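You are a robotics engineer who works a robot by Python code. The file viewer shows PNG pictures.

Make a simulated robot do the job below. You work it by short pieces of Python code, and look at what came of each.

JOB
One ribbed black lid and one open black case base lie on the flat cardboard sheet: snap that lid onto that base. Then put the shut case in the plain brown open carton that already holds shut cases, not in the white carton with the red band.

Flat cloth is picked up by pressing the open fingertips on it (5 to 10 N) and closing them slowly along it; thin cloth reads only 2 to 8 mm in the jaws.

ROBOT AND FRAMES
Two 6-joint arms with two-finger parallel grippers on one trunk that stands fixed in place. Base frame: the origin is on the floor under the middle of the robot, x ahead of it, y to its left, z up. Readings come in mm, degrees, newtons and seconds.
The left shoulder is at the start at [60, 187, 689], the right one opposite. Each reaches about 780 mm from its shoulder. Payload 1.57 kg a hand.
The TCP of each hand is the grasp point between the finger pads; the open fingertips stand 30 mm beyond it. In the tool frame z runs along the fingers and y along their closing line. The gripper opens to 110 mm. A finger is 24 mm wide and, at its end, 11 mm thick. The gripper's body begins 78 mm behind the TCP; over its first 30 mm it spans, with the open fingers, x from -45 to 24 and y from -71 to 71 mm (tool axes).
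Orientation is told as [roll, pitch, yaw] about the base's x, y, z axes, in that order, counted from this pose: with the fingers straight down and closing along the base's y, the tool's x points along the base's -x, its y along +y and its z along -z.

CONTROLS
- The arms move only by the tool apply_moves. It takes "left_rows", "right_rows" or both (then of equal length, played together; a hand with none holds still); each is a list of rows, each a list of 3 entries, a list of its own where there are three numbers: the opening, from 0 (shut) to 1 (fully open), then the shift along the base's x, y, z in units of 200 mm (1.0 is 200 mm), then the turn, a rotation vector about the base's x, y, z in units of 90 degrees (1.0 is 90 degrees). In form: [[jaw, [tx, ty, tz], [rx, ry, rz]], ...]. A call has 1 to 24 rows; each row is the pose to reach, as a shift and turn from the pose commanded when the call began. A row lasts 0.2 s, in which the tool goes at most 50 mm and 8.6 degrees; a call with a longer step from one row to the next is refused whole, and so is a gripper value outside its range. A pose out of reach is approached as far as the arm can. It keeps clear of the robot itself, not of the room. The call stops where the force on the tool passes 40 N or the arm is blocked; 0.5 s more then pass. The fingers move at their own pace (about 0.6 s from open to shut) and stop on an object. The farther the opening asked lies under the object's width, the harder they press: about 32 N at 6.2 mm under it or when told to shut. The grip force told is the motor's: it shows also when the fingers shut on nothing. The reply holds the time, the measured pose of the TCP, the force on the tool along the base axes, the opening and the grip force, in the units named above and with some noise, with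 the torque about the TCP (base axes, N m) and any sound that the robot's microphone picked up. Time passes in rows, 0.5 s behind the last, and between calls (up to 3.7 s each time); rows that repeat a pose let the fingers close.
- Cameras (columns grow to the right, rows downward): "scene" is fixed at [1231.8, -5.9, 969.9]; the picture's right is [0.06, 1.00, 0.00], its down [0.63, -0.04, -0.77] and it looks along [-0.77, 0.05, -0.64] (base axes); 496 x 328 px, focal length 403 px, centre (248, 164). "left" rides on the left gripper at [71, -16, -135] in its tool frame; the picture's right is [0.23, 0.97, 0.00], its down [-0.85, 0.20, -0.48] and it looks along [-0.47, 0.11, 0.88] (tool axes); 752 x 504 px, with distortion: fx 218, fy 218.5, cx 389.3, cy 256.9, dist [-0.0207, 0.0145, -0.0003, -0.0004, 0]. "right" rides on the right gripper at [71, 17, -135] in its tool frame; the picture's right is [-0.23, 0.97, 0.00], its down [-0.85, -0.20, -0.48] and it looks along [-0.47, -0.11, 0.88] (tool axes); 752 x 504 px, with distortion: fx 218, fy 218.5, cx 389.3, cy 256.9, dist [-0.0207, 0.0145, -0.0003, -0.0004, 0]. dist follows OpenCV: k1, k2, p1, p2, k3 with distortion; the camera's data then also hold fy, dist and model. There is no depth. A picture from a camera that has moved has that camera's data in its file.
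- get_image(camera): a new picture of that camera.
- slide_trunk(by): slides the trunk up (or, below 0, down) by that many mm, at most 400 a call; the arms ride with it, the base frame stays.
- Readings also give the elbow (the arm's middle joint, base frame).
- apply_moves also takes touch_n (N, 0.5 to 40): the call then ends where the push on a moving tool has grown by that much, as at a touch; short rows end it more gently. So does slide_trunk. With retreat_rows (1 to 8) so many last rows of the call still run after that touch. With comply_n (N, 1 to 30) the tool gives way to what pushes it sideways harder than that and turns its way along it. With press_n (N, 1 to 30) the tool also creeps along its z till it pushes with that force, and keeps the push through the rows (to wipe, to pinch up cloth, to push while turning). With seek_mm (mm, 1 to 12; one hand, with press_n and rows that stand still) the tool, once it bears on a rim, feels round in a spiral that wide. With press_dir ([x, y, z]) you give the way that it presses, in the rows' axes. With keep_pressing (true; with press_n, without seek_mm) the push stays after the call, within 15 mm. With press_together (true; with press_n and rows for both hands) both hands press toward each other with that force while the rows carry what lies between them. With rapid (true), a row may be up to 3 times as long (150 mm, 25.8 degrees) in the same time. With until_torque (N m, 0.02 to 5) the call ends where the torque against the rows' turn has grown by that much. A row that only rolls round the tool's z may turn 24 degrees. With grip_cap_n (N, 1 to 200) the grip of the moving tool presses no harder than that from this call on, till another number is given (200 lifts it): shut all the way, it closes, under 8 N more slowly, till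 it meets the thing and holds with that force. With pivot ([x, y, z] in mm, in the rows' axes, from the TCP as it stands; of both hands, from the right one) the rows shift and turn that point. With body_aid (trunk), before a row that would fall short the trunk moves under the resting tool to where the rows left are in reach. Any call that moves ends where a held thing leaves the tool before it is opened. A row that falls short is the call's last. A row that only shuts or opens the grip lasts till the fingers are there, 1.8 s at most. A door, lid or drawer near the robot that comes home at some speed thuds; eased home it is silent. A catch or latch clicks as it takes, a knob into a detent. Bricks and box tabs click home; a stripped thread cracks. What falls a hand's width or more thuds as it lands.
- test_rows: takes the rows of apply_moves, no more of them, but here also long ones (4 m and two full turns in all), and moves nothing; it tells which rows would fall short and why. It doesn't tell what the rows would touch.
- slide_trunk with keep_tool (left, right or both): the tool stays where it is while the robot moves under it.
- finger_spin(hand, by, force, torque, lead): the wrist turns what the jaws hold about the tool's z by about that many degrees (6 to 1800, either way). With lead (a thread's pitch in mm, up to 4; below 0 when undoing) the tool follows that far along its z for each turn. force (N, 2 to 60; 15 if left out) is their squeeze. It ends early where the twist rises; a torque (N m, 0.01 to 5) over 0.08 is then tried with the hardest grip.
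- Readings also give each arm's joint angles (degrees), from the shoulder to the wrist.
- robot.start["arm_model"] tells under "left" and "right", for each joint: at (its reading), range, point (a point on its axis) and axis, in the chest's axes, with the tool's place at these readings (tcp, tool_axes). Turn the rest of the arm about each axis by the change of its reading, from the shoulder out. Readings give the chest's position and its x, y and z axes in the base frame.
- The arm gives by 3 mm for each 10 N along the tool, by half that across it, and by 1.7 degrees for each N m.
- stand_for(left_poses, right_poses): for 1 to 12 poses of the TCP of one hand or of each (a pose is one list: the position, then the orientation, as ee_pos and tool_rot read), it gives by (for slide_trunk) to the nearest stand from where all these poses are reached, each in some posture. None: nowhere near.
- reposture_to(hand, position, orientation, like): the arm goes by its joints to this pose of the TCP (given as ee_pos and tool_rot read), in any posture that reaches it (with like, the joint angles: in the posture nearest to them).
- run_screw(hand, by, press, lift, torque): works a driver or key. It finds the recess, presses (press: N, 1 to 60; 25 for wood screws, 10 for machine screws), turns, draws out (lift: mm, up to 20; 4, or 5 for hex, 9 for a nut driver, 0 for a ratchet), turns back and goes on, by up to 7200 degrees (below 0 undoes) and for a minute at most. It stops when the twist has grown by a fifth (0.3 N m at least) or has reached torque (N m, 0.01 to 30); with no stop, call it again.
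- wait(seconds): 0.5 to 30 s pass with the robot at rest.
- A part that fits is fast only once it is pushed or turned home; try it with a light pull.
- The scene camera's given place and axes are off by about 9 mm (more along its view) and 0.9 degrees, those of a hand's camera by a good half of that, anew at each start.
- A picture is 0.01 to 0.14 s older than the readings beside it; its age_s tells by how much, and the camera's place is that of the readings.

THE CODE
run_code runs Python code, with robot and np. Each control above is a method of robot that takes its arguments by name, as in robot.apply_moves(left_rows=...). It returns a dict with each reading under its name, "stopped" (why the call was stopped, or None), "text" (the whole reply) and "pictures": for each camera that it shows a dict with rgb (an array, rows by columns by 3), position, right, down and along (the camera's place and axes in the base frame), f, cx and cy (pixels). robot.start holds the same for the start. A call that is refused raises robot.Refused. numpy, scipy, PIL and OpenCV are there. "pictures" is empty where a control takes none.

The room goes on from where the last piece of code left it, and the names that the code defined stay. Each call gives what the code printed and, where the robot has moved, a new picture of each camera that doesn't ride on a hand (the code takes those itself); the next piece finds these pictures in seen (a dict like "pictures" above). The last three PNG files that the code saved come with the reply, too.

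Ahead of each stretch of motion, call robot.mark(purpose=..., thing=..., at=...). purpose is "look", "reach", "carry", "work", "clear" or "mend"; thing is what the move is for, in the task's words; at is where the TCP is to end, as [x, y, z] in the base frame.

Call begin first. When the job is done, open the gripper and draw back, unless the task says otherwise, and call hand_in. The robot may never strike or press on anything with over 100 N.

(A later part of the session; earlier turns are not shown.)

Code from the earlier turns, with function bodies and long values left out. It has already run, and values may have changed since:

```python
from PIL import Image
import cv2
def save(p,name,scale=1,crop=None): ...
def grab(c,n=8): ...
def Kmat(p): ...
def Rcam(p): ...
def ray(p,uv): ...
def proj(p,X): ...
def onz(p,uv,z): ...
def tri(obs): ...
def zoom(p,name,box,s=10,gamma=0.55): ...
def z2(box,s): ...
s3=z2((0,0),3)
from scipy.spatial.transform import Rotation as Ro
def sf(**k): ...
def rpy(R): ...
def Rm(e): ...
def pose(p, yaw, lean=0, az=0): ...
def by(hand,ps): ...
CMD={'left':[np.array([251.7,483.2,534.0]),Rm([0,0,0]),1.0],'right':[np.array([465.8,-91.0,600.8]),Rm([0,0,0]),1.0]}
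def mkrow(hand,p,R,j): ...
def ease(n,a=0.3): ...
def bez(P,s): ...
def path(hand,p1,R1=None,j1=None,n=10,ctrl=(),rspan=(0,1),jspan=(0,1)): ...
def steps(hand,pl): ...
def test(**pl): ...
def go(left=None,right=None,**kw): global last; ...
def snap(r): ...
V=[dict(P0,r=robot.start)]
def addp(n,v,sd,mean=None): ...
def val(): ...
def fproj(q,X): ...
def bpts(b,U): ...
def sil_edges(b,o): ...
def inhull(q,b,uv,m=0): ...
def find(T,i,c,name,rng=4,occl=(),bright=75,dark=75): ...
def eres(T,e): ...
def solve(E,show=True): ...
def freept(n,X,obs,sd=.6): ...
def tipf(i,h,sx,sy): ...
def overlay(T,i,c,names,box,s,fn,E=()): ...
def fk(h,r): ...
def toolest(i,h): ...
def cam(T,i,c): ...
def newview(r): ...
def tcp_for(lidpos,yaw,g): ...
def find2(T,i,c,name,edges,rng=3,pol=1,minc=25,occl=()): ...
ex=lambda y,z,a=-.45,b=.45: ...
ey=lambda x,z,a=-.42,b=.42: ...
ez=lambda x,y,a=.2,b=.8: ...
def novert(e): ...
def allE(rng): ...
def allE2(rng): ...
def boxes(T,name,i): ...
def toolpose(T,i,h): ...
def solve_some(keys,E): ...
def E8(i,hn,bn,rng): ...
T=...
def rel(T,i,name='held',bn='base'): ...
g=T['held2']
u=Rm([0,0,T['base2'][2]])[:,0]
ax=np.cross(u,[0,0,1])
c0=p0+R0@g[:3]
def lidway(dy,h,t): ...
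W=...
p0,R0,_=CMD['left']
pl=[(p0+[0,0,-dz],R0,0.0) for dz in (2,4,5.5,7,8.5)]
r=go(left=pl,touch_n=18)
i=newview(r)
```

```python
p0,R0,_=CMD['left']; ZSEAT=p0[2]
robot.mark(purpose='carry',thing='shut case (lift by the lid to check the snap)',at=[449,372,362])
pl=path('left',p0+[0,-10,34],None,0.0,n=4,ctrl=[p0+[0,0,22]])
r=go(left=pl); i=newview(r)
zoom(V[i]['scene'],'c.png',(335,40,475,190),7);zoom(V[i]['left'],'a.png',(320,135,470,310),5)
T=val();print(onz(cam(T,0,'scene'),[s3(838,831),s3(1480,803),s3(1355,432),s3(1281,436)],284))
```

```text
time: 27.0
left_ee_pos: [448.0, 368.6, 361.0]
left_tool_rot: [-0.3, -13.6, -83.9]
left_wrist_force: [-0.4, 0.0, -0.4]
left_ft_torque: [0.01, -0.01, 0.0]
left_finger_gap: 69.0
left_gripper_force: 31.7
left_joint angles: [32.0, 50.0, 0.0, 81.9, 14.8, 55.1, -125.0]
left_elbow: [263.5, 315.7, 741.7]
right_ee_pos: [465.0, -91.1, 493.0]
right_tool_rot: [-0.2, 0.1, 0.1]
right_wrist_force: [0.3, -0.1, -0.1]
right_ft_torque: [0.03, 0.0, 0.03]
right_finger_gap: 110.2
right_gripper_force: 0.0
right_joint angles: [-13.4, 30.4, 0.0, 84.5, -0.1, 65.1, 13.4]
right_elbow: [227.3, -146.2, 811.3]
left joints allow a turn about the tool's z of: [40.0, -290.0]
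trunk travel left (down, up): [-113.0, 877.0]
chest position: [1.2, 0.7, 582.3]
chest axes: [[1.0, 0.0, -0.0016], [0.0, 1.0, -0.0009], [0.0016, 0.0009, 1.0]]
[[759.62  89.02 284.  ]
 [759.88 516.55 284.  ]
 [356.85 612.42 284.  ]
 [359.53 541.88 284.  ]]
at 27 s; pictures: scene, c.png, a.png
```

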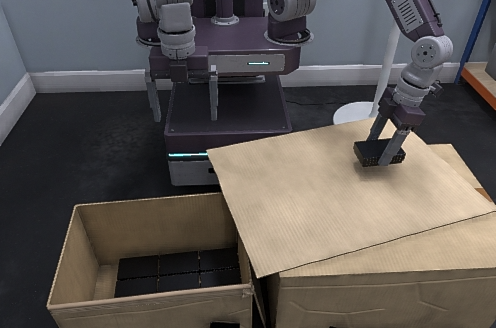

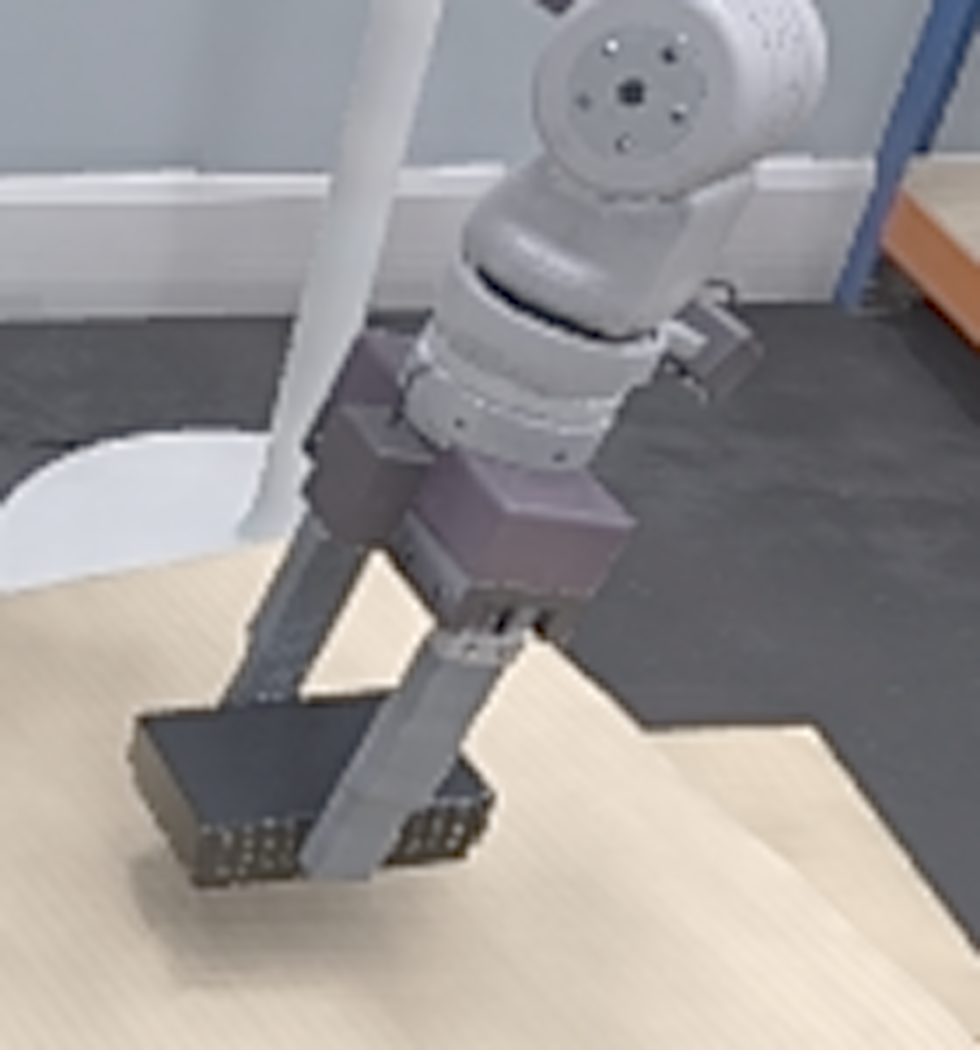

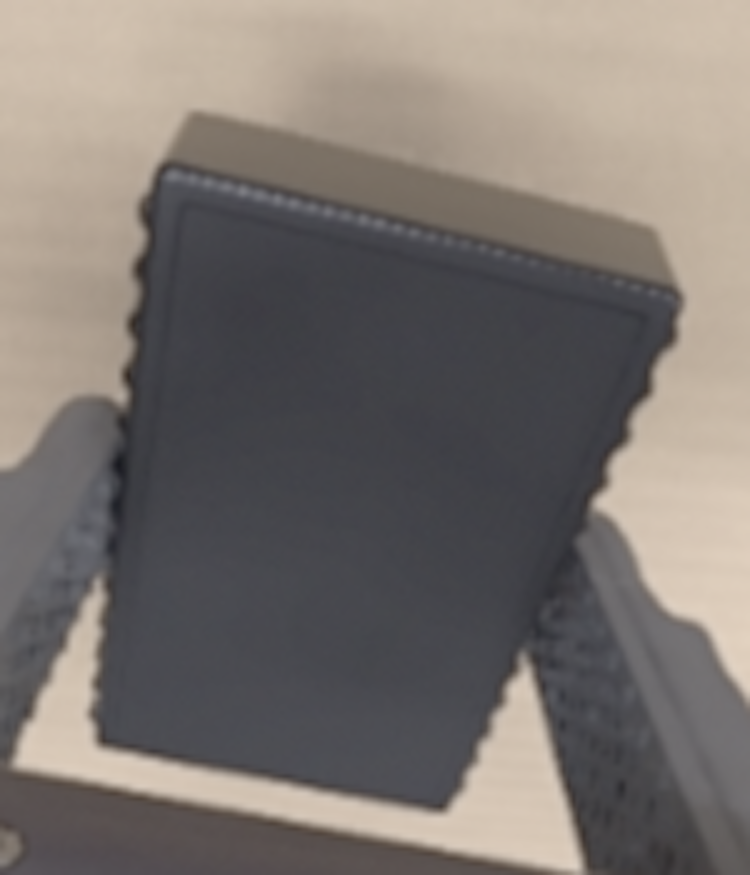

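```python
CMD['left'][0]=np.array([447.8,369.3,361.3])
p0,R0,_=CMD['left']
R1=Rm([0,0,-1.8])@R0@Rm([0,0.3,0])
robot.mark(purpose='carry',thing='shut case (to the right hand, which alone reaches the carton)',at=[425,152,329])
pl=path('left',[425,152,334],R1,0.0,n=10,ctrl=[[443,320,385],[425,152,392]])
test(left=pl)
r=go(left=pl)
if not r['stopped']:
    p0,R0,_=CMD['left']
    r=go(left=[(p0+[0,0,-dz],R0,0.0) for dz in (2,3.5,5,6.5,8,9.5)],touch_n=3)
i=newview(r)
T=val()
overlay(T,i,'right',['held2B'],(450,40,752,260),4,'b.png');save(V[i]['left'],'a.png',1.5)
```

```text
left steps (np.float64(30.630933365178446), np.float64(0.2334905653200701))
every row is in reach
time: 29.4
left_ee_pos: [423.3, 154.5, 332.9]
left_tool_rot: [-0.5, -13.3, -85.8]
left_wrist_force: [-0.1, -1.1, 0.2]
left_ft_torque: [-0.02, 0.0, 0.0]
left_finger_gap: 69.0
left_gripper_force: 32.2
left_joint angles: [3.5, 41.4, 0.0, 110.6, 26.7, 30.8, -112.8]
left_elbow: [273.1, 202.4, 772.9]
right_ee_pos: [465.0, -91.5, 492.9]
right_tool_rot: [-0.2, 0.1, 0.1]
right_wrist_force: [0.2, -0.9, -0.3]
right_ft_torque: [0.01, 0.02, -0.01]
right_finger_gap: 110.2
right_gripper_force: 0.1
right_joint angles: [-13.4, 30.4, 0.0, 84.6, -0.1, 65.0, 13.4]
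right_elbow: [227.3, -146.2, 811.3]
left joints allow a turn about the tool's z of: [60.0, -280.0]
trunk travel left (down, up): [-113.0, 877.0]
chest position: [1.2, 0.4, 582.3]
chest axes: [[1.0, 0.0, -0.0016], [0.0, 1.0, -0.0003], [0.0016, 0.0003, 1.0]]
time: 31.1
left_ee_pos: [424.9, 153.5, 328.9]
left_tool_rot: [-0.4, -13.4, -85.8]
left_wrist_force: [0.7, 0.0, -0.3]
left_ft_torque: [-0.05, -0.04, 0.02]
left_finger_gap: 69.0
left_gripper_force: 32.1
left_joint angles: [3.5, 42.0, 0.0, 110.7, 27.3, 30.2, -113.4]
left_elbow: [273.5, 199.6, 773.6]
right_ee_pos: [465.0, -91.5, 492.8]
right_tool_rot: [-0.2, 0.1, 0.1]
right_wrist_force: [-0.2, -0.7, 0.3]
right_ft_torque: [0.01, -0.02, -0.02]
right_finger_gap: 110.2
right_gripper_force: 0.1
right_joint angles: [-13.4, 30.4, 0.0, 84.6, -0.1, 65.1, 13.4]
right_elbow: [227.3, -146.2, 811.3]
left joints allow a turn about the tool's z of: [60.0, -280.0]
trunk travel left (down, up): [-112.0, 878.0]
chest position: [1.2, 0.4, 582.3]
chest axes: [[1.0, 0.0, -0.0016], [0.0, 1.0, -0.0003], [0.0016, 0.0003, 1.0]]
stopped in row 6 (left hand): the force on the tool changed by as much as was asked; the commanded pose now lies on the row's line, as far along as the tool got
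at 31 s; pictures: scene, b.png, a.png
```

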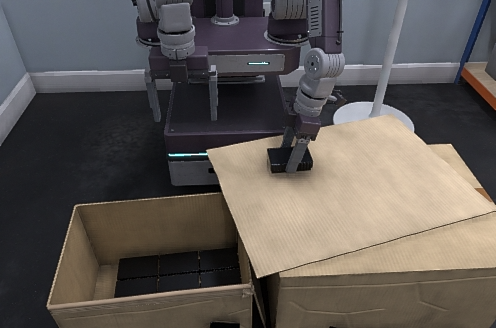

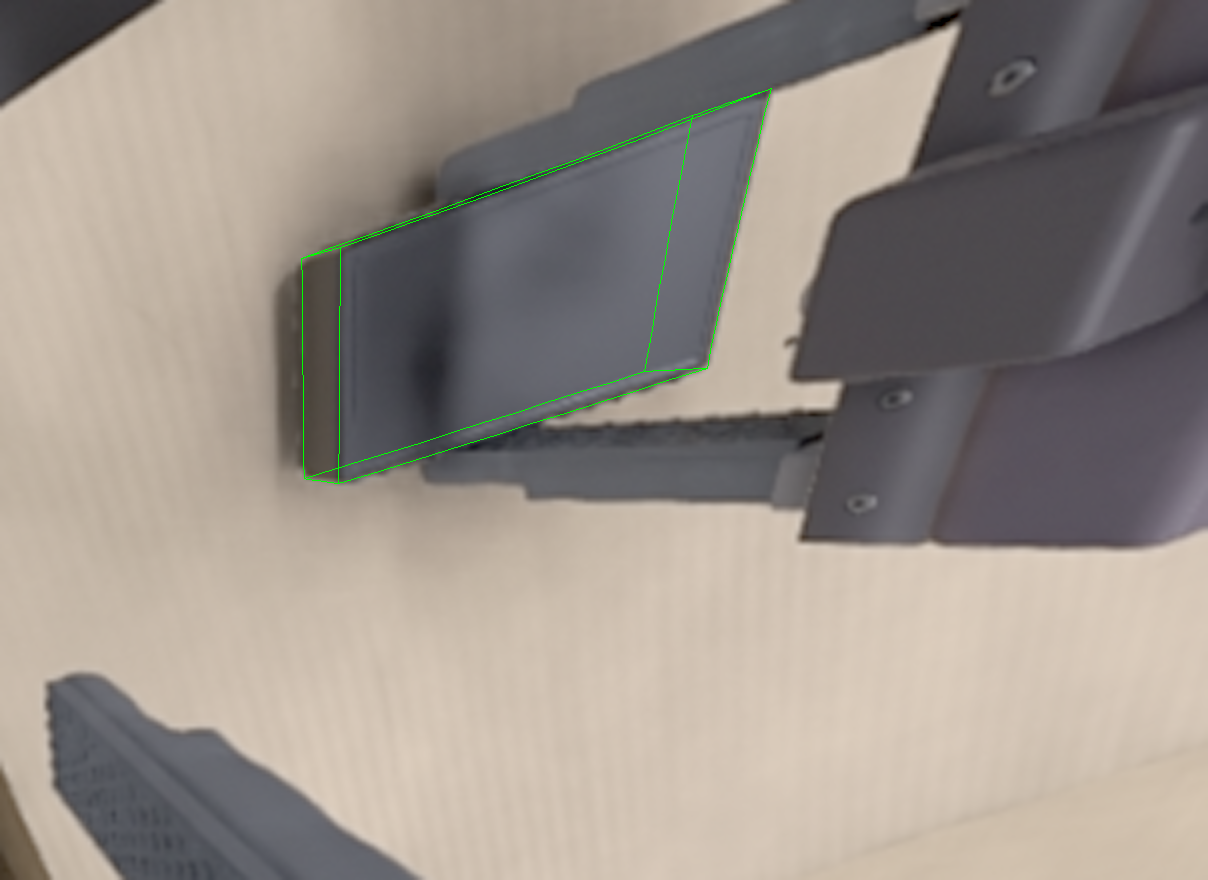

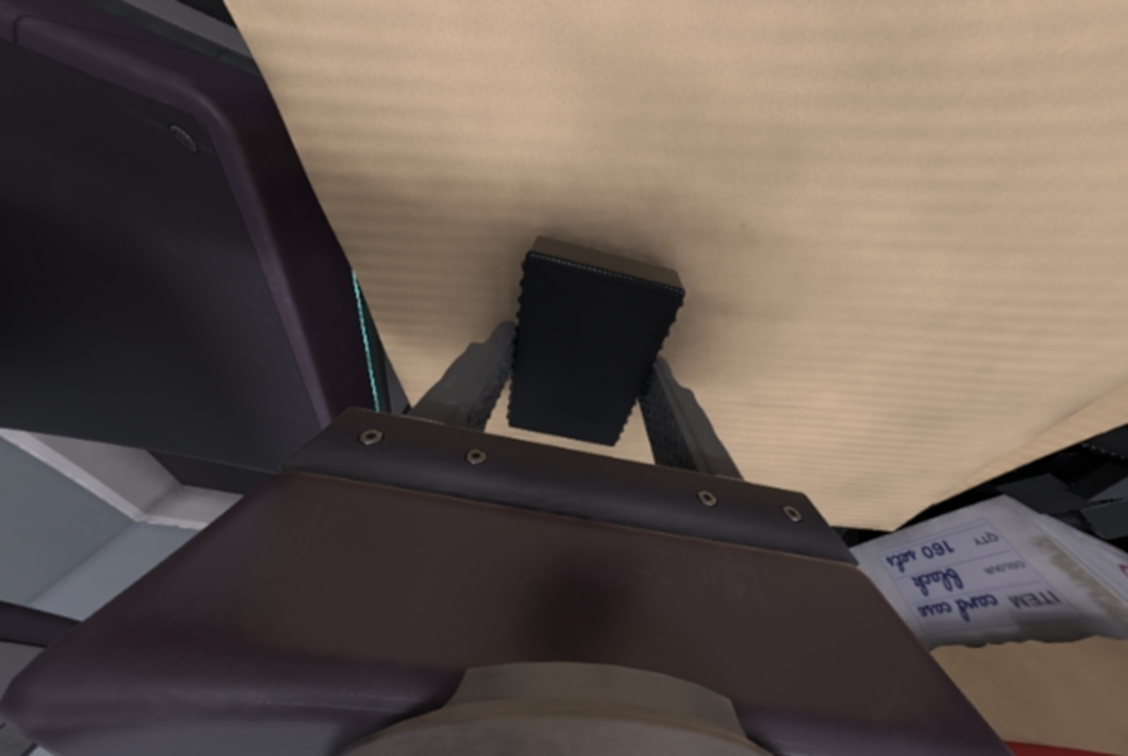

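```python
cb=boxes(T,'held2',i);print(cb[0],rpy(cb[1]))
RLAST=i
cyaw=rpy(cb[1])[2]+180
robot.mark(purpose='clear',thing='shut case',at=[380,420,490])
p0,R0,_=CMD['left']
r=go(left=[(p0,R0,0.85)])
CMD['right'][0]=np.array([465.2,-91.2,494.0])
n=16
pl=path('left',[380,420,490],None,0.85,n=13,ctrl=[p0+[0,20,110]]);pl+=[pl[-1]]*(n-13)
pr=path('right',[cb[0][0],cb[0][1],378],Rm([0,0,cyaw]),0.82,n=n,ctrl=[[450,0,490],[cb[0][0],cb[0][1]-10,450]])
test(left=pl,right=pr);print(min(np.linalg.norm(a[0]-b[0]) for a,b in zip(pl,pr)))
robot.mark(purpose='reach',thing='shut case',at=[float(cb[0][0]),float(cb[0][1]),327])
if r['left_finger_gap']>85:
    r=go(left=pl,right=pr);i=newview(r)
    addp('case',[cb[0][0],cb[0][1],cyaw,cb[0][2]],[3,3,1,.7])
    _boxes2=boxes
    def boxes(T,name,i):
        if name.startswith('case'): return np.r_[T[name][:2],T[name][3]],Rm([0,0,T[name][2]]),T['lidD']
        return _boxes2(T,name,i)
    overlay(val(),i,'right',['case'],(0,0,752,504),2,'b.png');overlay(val(),i,'right',['case'],(300,140,500,300),6,'a.png')
```

```text
[423.91 151.55 296.78] [ -0.06  -0.13 -86.02]
time: 32.0
left_ee_pos: [423.6, 152.3, 329.3]
left_tool_rot: [-0.4, -13.4, -85.8]
left_wrist_force: [-0.2, -0.1, 0.2]
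left_mean force: [0.08, 0.14, 0.18]
left_ft_torque: [0.03, 0.0, -0.01]
left_finger_gap: 93.1
left_gripper_force: 0.0
left_joint angles: [3.3, 42.1, 0.0, 110.7, 27.4, 30.2, -113.3]
left_elbow: [273.5, 199.6, 773.6]
right_ee_pos: [465.0, -91.5, 492.8]
right_tool_rot: [-0.2, 0.1, 0.1]
right_wrist_force: [-0.6, 0.1, -0.5]
right_mean force: [-0.02, -0.28, 0.1]
right_ft_torque: [0.0, 0.03, 0.02]
right_finger_gap: 110.2
right_gripper_force: 0.1
right_joint angles: [-13.4, 30.4, 0.0, 84.6, -0.1, 65.1, 13.4]
right_elbow: [227.3, -146.2, 811.3]
left joints allow a turn about the tool's z of: [60.0, -280.0]
trunk travel left (down, up): [-112.0, 878.0]
chest position: [1.2, 0.4, 582.3]
chest axes: [[1.0, 0.0, -0.0016], [0.0, 1.0, -0.0003], [0.0016, 0.0003, 1.0]]
left steps (np.float64(32.59595496538426), np.float64(0.0))
right steps (np.float64(23.01996906875195), np.float64(7.511813705500345))
every row is in reach
251.42091878021506
time: 36.2
left_ee_pos: [380.9, 417.1, 489.0]
left_tool_rot: [-0.1, -13.2, -85.8]
left_wrist_force: [0.1, -0.4, 0.6]
left_ft_torque: [0.05, 0.02, 0.0]
left_finger_gap: 93.1
left_gripper_force: 0.0
left_joint angles: [42.0, 33.3, 0.0, 82.0, 10.8, 73.3, -131.7]
left_elbow: [199.0, 312.8, 806.0]
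right_ee_pos: [424.1, 149.3, 379.2]
right_tool_rot: [-0.3, 0.2, 94.0]
right_wrist_force: [0.4, 0.2, 0.6]
right_ft_torque: [-0.04, 0.0, 0.01]
right_finger_gap: 92.4
right_gripper_force: 0.0
right_joint angles: [-42.9, 56.9, 0.0, 61.2, -0.3, 61.8, -50.9]
right_elbow: [249.2, -12.4, 712.9]
left joints allow a turn about the tool's z of: [40.0, -300.0]
right joints allow a turn about the tool's z of: [220.0, -120.0]
trunk travel left (down, up): [-112.0, 878.0]
chest position: [0.4, 1.0, 585.3]
chest axes: [[1.0, 0.0, -0.0013], [0.0, 1.0, -0.0017], [0.0013, 0.0017, 1.0]]
at 36 s; pictures: scene, b.png, a.png
```

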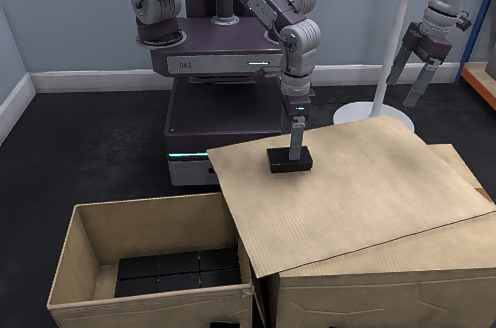

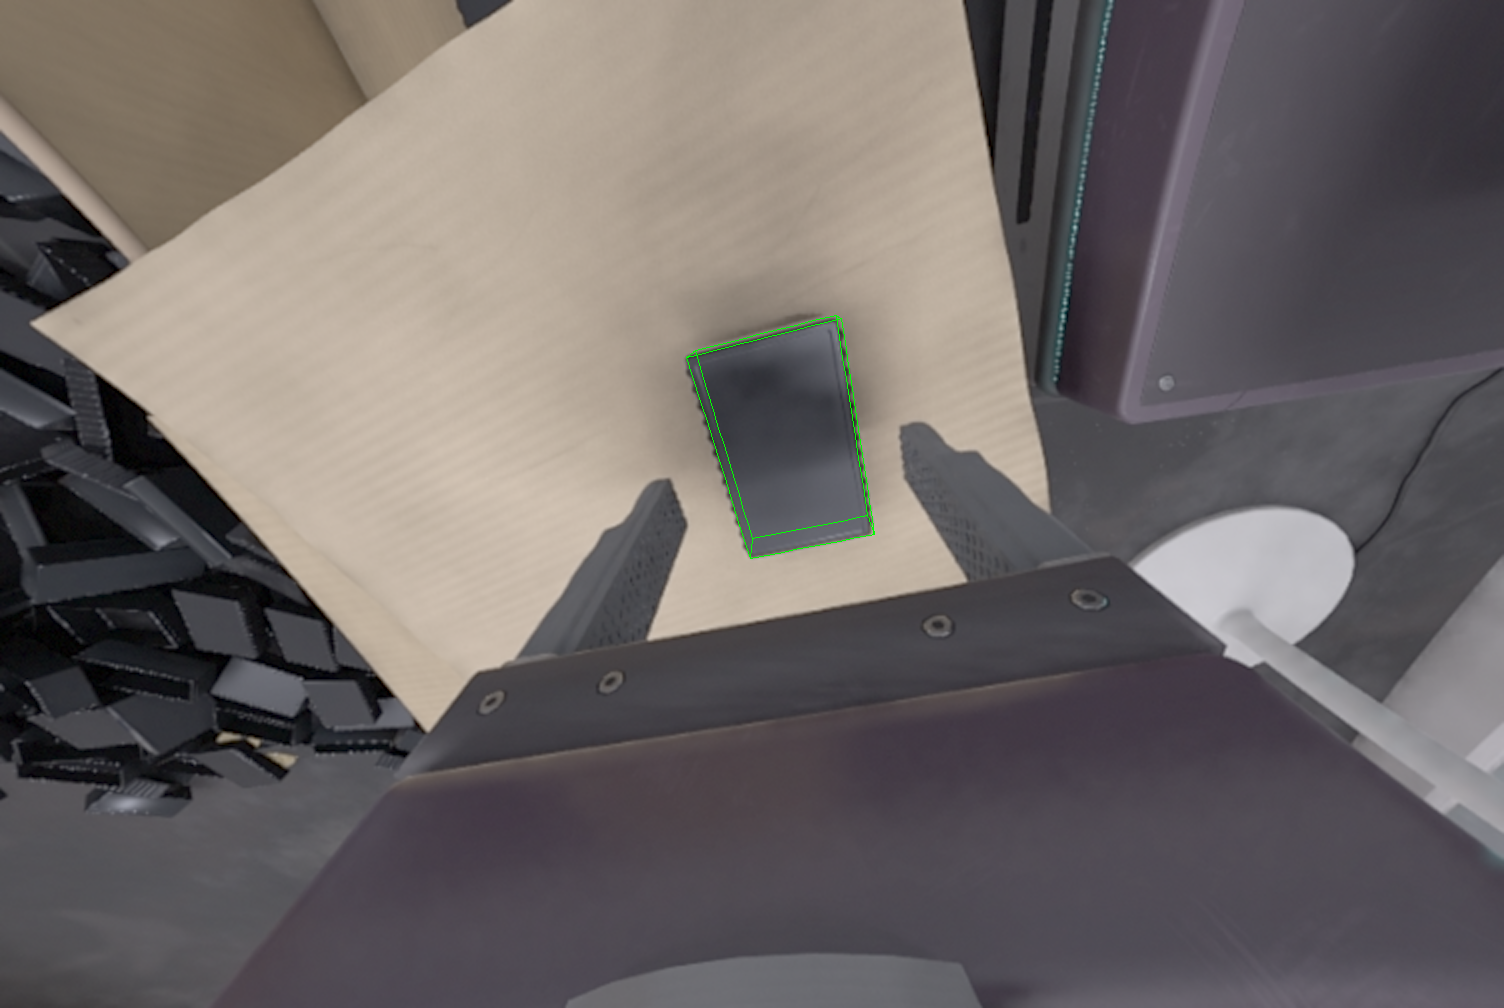

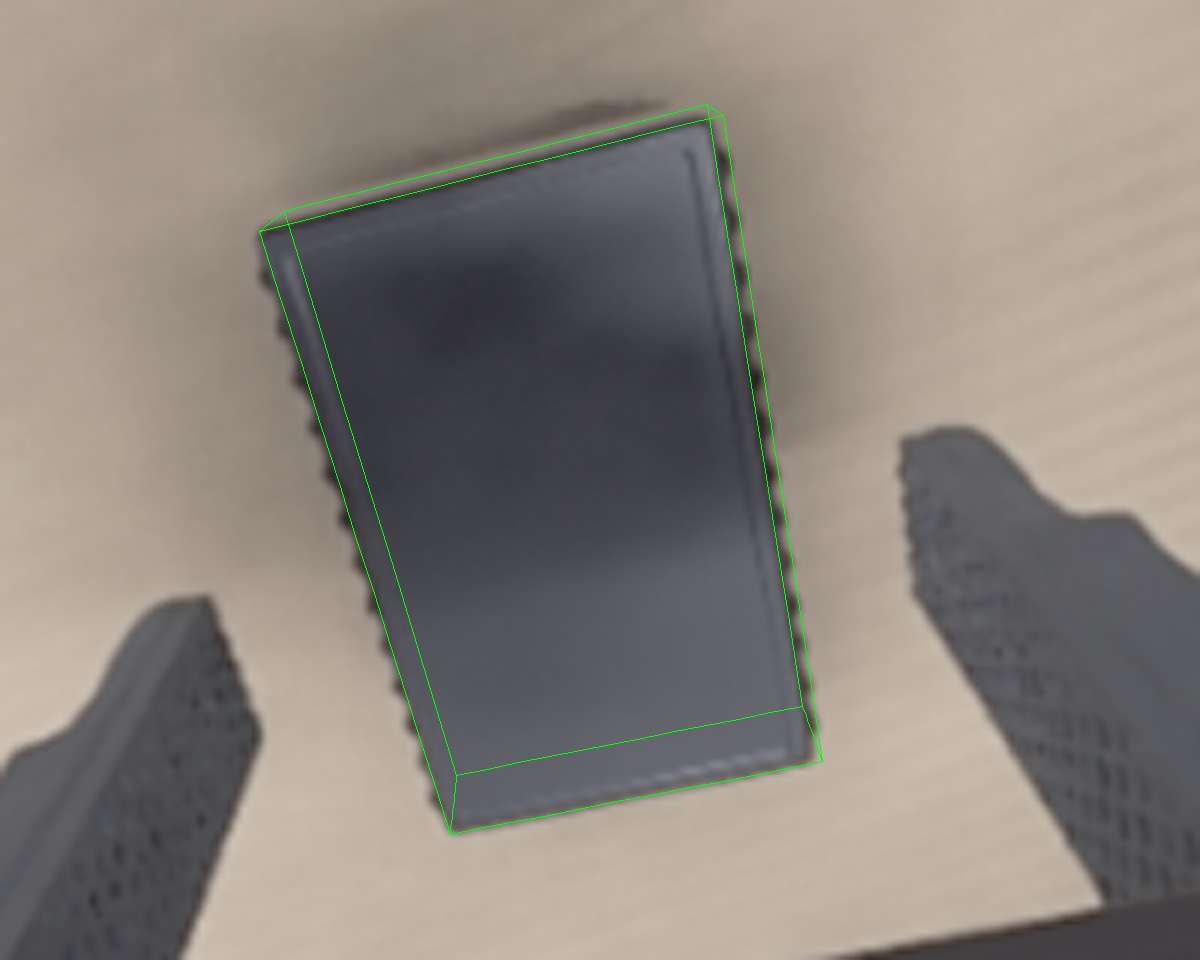

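```python
robot.mark(purpose='reach',thing='shut case',at=[424.5,152,329])
pr=path('right',[424.5,153,328.5],None,0.76,n=5)
r=go(right=pr)
if not r['stopped']:
    r=go(right=[(CMD['right'][0],CMD['right'][1],0.0)])
i=newview(r)
overlay(val(),i,'right',['case'],(300,130,500,310),5,'a.png')
T=val()
# gripper body width and carton wall
q=cam(T,2,'scene')
for nm,uv in (('bodyL',s3(447,170)),('bodyR',s3(625,165))):
    d=ray(q,uv)[0];t=(465+20-q['position'][0])/d[0];print(nm,q['position']+d*t)
print(onz(cam(T,0,'scene'),[(40+x/6,180+y/6) for x,y in [(225,162),(650,120),(1080,87)]],243))
print(onz(cam(T,0,'right'),[(265+x/6,150+y/6) for x,y in [(85,442),(500,315),(940,165)]],243))
print(onz(cam(T,0,'right'),[(265+x/6,150+y/6) for x,y in [(470,513),(640,460),(827,403)]],34))
```

```text
time: 37.6
left_ee_pos: [381.0, 417.1, 489.0]
left_tool_rot: [-0.1, -13.2, -85.8]
left_wrist_force: [-0.3, -0.2, 0.1]
left_ft_torque: [0.01, -0.03, 0.0]
left_finger_gap: 93.1
left_gripper_force: 0.1
left_joint angles: [42.0, 33.3, 0.0, 82.0, 10.8, 73.3, -131.7]
left_elbow: [199.0, 312.8, 806.0]
right_ee_pos: [426.5, 152.9, 328.8]
right_tool_rot: [0.0, 0.2, 94.0]
right_wrist_force: [0.1, -0.2, 0.1]
right_ft_torque: [-0.03, -0.01, 0.01]
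right_finger_gap: 84.0
right_gripper_force: 0.1
right_joint angles: [-43.0, 63.4, 0.0, 59.7, -0.2, 57.0, -51.0]
right_elbow: [258.2, -3.9, 682.0]
right joints allow a turn about the tool's z of: [220.0, -120.0]
trunk travel left (down, up): [-112.0, 878.0]
chest position: [0.5, 1.1, 585.3]
chest axes: [[1.0, 0.0, -0.0013], [0.0, 1.0, -0.0018], [0.0013, 0.0018, 1.0]]
time: 38.8
left_ee_pos: [380.9, 417.1, 488.9]
left_tool_rot: [-0.1, -13.2, -85.8]
left_wrist_force: [0.2, 0.2, 0.6]
left_mean force: [0.1, 0.11, -0.18]
left_ft_torque: [-0.03, 0.01, 0.0]
left_finger_gap: 93.1
left_gripper_force: 0.1
left_joint angles: [42.0, 33.3, 0.0, 82.0, 10.8, 73.3, -131.7]
left_elbow: [199.0, 312.8, 806.0]
right_ee_pos: [426.8, 152.9, 328.9]
right_tool_rot: [0.1, 0.2, 94.0]
right_wrist_force: [-0.3, 1.0, 1.8]
right_mean force: [-0.17, -0.03, 1.25]
right_ft_torque: [0.06, -0.02, 0.03]
right_finger_gap: 69.2
right_gripper_force: 32.2
right_joint angles: [-42.9, 63.6, 0.0, 59.2, -0.1, 57.3, -51.0]
right_elbow: [258.2, -3.9, 682.0]
right joints allow a turn about the tool's z of: [220.0, -120.0]
trunk travel left (down, up): [-112.0, 878.0]
chest position: [0.3, 1.0, 585.3]
chest axes: [[1.0, 0.0001, -0.0011], [-0.0001, 1.0, -0.0018], [0.0011, 0.0018, 1.0]]
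bodyL [ 485.   -147.5   616.69]
bodyR [485.   -34.68 617.81]
[[ 508.57 -371.64  243.  ]
 [ 492.97 -203.63  243.  ]
 [ 482.26  -26.73  243.  ]]
[[ 505.68 -373.46  243.  ]
 [ 495.46 -197.79  243.  ]
 [ 480.01  -28.19  243.  ]]
[[ 643.22 -301.38   34.  ]
 [ 634.4  -197.34   34.  ]
 [ 625.76  -87.9    34.  ]]
at 39 s; pictures: scene, a.png
```

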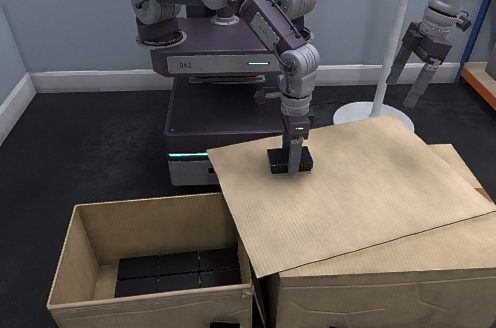

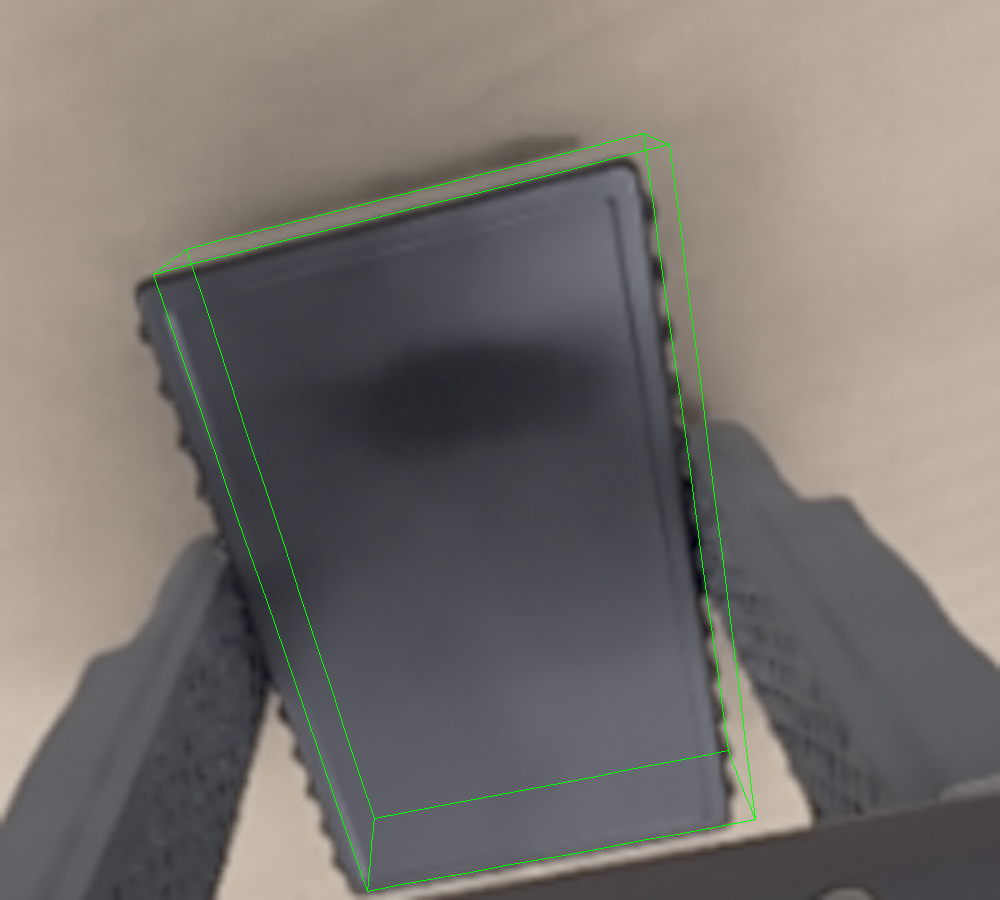

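```python
CMD['right'][0]=np.array([425.5,152.0,329.0])
robot.mark(purpose='carry',thing='shut case into the plain brown carton',at=[569,-146,76])
pr=path('right',[569,-146,362],Rm([0,0,94.1]),0.0,n=13,ctrl=[[426,150,415],[555,-115,420]])
test(right=pr)
r=go(right=pr);i=newview(r)
T=val();q=cam(T,i,'right');a=zoom(q,None,(0,0,752,504),2).copy()
for X in [T['cs1'],T['cs2'],T['ca1'],T['ca2'],[494,-200,243],[481,-28,243],[643,-301,34],[634,-197,34],[626,-88,34],T['shA'],T['shB']]:
    cv2.circle(a,tuple(int(v) for v in fproj(q,X)[0]*2),4,(255,0,0),1)
Image.fromarray(a).save('a.png')
```

```text
right steps (np.float64(36.16508268863451), np.float64(0.011371142768616295))
every row is in reach
time: 40.9
left_ee_pos: [380.9, 417.1, 488.9]
left_tool_rot: [-0.1, -13.2, -85.8]
left_wrist_force: [0.4, 0.6, -0.1]
left_ft_torque: [0.0, -0.02, 0.02]
left_finger_gap: 93.1
left_gripper_force: 0.0
left_joint angles: [42.1, 33.3, 0.0, 82.0, 10.8, 73.3, -131.8]
left_elbow: [199.0, 312.8, 806.0]
right_ee_pos: [503.8, -6.0, 400.6]
right_tool_rot: [0.1, -0.1, 94.2]
right_wrist_force: [0.0, -0.5, 0.0]
right_ft_torque: [0.01, -0.03, -0.02]
right_finger_gap: 0.0
right_gripper_force: 0.2
right_joint angles: [-22.2, 50.9, 0.0, 68.4, 0.2, 60.7, -72.1]
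right_elbow: [285.5, -96.8, 740.8]
right joints allow a turn about the tool's z of: [240.0, -100.0]
trunk travel left (down, up): [-112.0, 878.0]
chest position: [0.6, 0.8, 585.3]
chest axes: [[1.0, 0.0, -0.0015], [0.0, 1.0, -0.0013], [0.0015, 0.0013, 1.0]]
stopped in row 8 (right hand): the held thing left the tool; the commanded pose is now the measured one
at 41 s; pictures: scene, a.png
```

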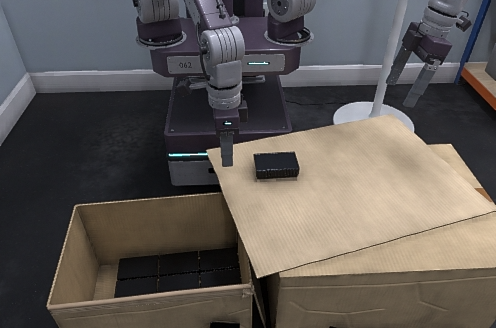

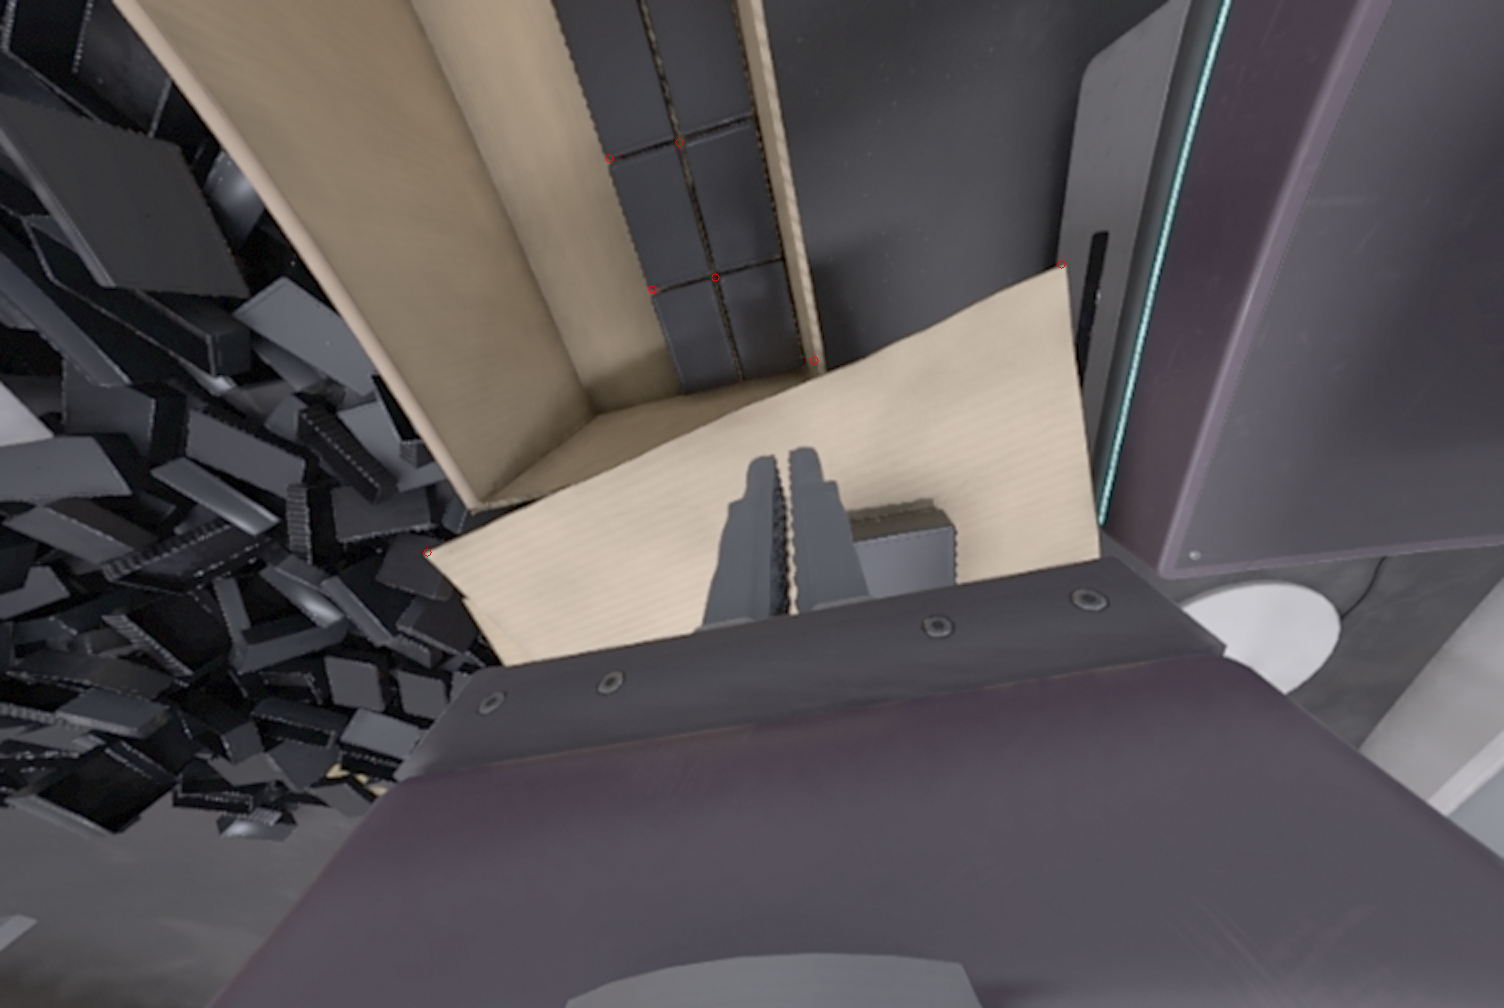

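```python
T=val();print(i)
c=onz(cam(T,i,'scene'),[(276,161)],317)[0];print(c)
addp('case2',[c[0],c[1],94,296.8],[15,15,10,3])
def Ec(rng):
    T=val()
    return [find2(T,i,'scene','case2',[ex(.5,1),ey(.5,1)],rng),find2(T,i,'scene','case2B',[ez(-.5,.5),ez(.5,-.5),ey(-.5,0)],rng),
            find2(T,i,'right','case2',[ex(.5,1,-.45,0)],rng*2),find2(T,i,'right','case2B',[ez(-.5,.5)],rng*2)]
for rng in (3,2,1.5): E=Ec(rng);T=solve_some(['case2'],E)
overlay(T,i,'right',['case2'],(400,230,500,310),10,'a.png',E);overlay(T,i,'scene',['case2'],(240,140,320,190),14,'b.png',E)
a=np.vstack([zoom(V[k]['scene'],None,(240,140,330,190),11) for k in (i-2,i)]);Image.fromarray(a).save('c.png')
```

```text
16
[446.57 114.79 317.  ]
Traceback (most recent call last):
  File "code32", line 9, in <module>
    for rng in (3,2,1.5): E=Ec(rng);T=solve_some(['case2'],E)
                            ~~^^^^^
  File "code32", line 7, in Ec
    return [find2(T,i,'scene','case2',[ex(.5,1),ey(.5,1)],rng),find2(T,i,'scene','case2B',[ez(-.5,.5),ez(.5,-.5),ey(-.5,0)],rng),
                                                               ~~~~~^^^^^^^^^^^^^^^^^^^^^^^^^^^^^^^^^^^^^^^^^^^^^^^^^^^^^^^^^^^^
  File "code16", line 3, in find2
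    q=cam(T,i,c);b=boxes(T,name,i);G=q['rgbf'][...,0];H,W=G.shape
                   ~~~~~^^^^^^^^^^
  File "code29", line 19, in boxes
    if name.startswith('case'): return np.r_[T[name][:2],T[name][3]],Rm([0,0,T[name][2]]),T['lidD']
                                             ~^^^^^^
KeyError: 'case2B'
at 41 s; pictures: none, as the robot has not moved
```

```python
def boxes(T,name,i):
    if name.startswith('case'):
        n=name.rstrip('B');return np.r_[T[n][:2],T[n][3]],Rm([0,0,T[n][2]]),T['lidD']-np.array([0,2*T['rib'][0]*name.endswith('B'),0])
    return _boxes2(T,name,i)
for rng in (3,2,1.5): E=Ec(rng);T=solve_some(['case2'],E)
overlay(T,i,'right',['case2'],(400,230,500,310),10,'a.png',E);overlay(T,i,'scene',['case2'],(240,140,320,190),14,'b.png',E)
a=np.vstack([zoom(V[k]['scene'],None,(240,140,330,190),11) for k in (i-2,i)]);Image.fromarray(a).save('c.png')
```

```text
case2 [446.37 115.94  91.76 296.39] +- [0.6  0.52 0.73 0.81]
[('scene', 'case2', 39, 0.22), ('scene', 'case2B', 15, 0.36), ('right', 'case2', 20, 0.21), ('right', 'case2B', 4, 0.87)]
case2 [446.51 116.02  91.63 296.42] +- [0.64 0.51 0.74 0.81]
[('scene', 'case2', 39, 0.2), ('scene', 'case2B', 15, 0.37), ('right', 'case2', 19, 0.21), ('right', 'case2B', 4, 0.73)]
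case2 [446.47 116.    91.71 296.43] +- [0.65 0.52 0.74 0.81]
[('scene', 'case2', 39, 0.15), ('scene', 'case2B', 15, 0.35), ('right', 'case2', 19, 0.17), ('right', 'case2B', 4, 0.77)]
at 41 s; pictures: a.png, b.png, c.png
```

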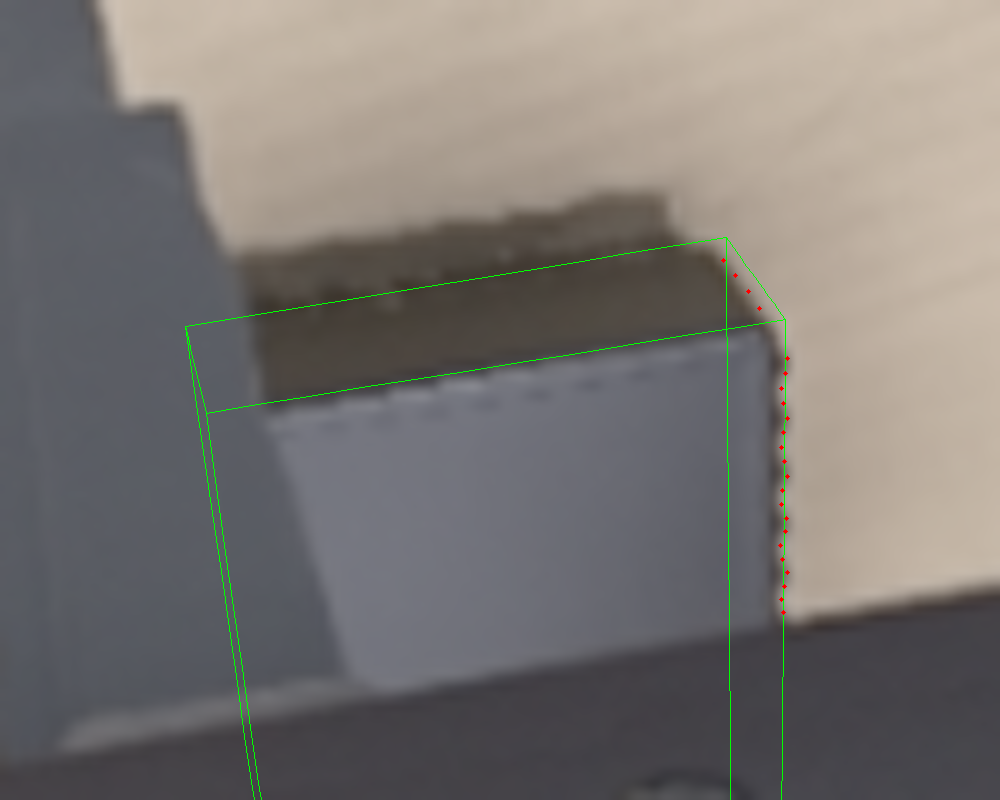

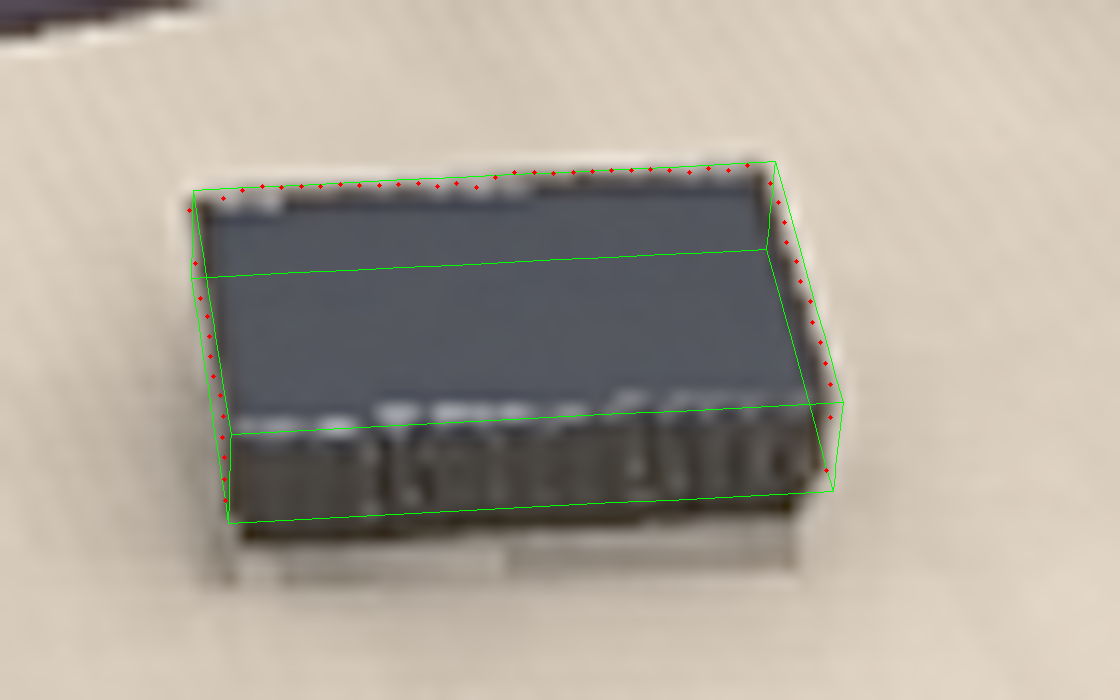

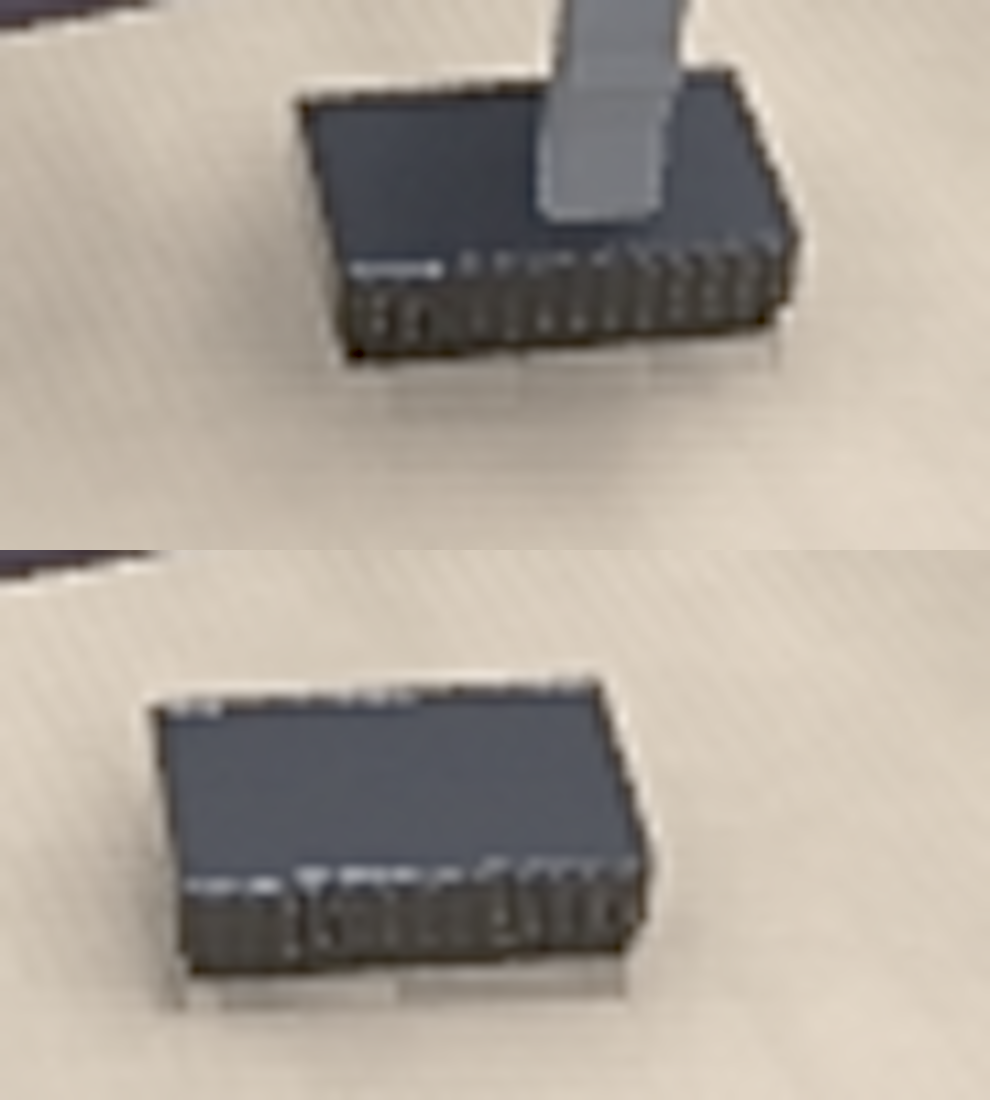

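```python
robot.mark(purpose='mend',thing='shut case that slipped onto the sheet',at=[446.5,116,322])
pr=path('right',[446.3,116,322.5],Rm([0,0,91.8]),0.85,n=12,ctrl=[[452,105,412],[446,118,412],[446.3,116,385]],jspan=(0,0.12))
test(right=pr);print(np.array([w[0] for w in pr]))
r=go(right=pr);i=newview(r)
overlay(val(),i,'right',['case2'],(300,130,500,320),5,'a.png');overlay(val(),i,'scene',['case2'],(240,130,320,190),12,'b.png')
```

```text
right steps (np.float64(21.837729942424815), np.float64(0.2562166177097837))
every row is in reach
[[501.81  -1.74 401.04]
 [496.25  10.18 402.24]
 [488.15  27.54 403.93]
 [479.    47.14 405.6 ]
 [469.77  66.9  406.68]
 [460.52  86.66 406.15]
 [451.7  105.33 399.84]
 [447.26 114.43 381.13]
 [446.41 115.95 359.53]
 [446.3  116.04 340.33]
 [446.3  116.   327.16]
 [446.3  116.   322.5 ]]
time: 43.6
left_ee_pos: [381.0, 417.1, 488.9]
left_tool_rot: [-0.1, -13.2, -85.8]
left_wrist_force: [-0.2, -0.2, 1.2]
left_ft_torque: [-0.02, -0.03, 0.01]
left_finger_gap: 93.1
left_gripper_force: 0.3
left_joint angles: [42.0, 33.3, 0.0, 82.0, 10.8, 73.3, -131.7]
left_elbow: [199.0, 312.8, 806.0]
right_ee_pos: [444.8, 116.3, 321.8]
right_tool_rot: [0.3, -0.1, 92.1]
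right_wrist_force: [-1.5, 0.2, 0.5]
right_ft_torque: [0.0, -0.02, -0.02]
right_finger_gap: 93.7
right_gripper_force: 0.1
right_joint angles: [-38.0, 61.9, 0.0, 64.7, 0.3, 53.4, -54.2]
right_elbow: [273.6, -21.9, 689.4]
right joints allow a turn about the tool's z of: [220.0, -120.0]
trunk travel left (down, up): [-112.0, 878.0]
chest position: [0.5, 1.0, 585.3]
chest axes: [[1.0, 0.0, -0.0014], [0.0, 1.0, -0.0017], [0.0014, 0.0017, 1.0]]
at 44 s; pictures: scene, a.png, b.png
```

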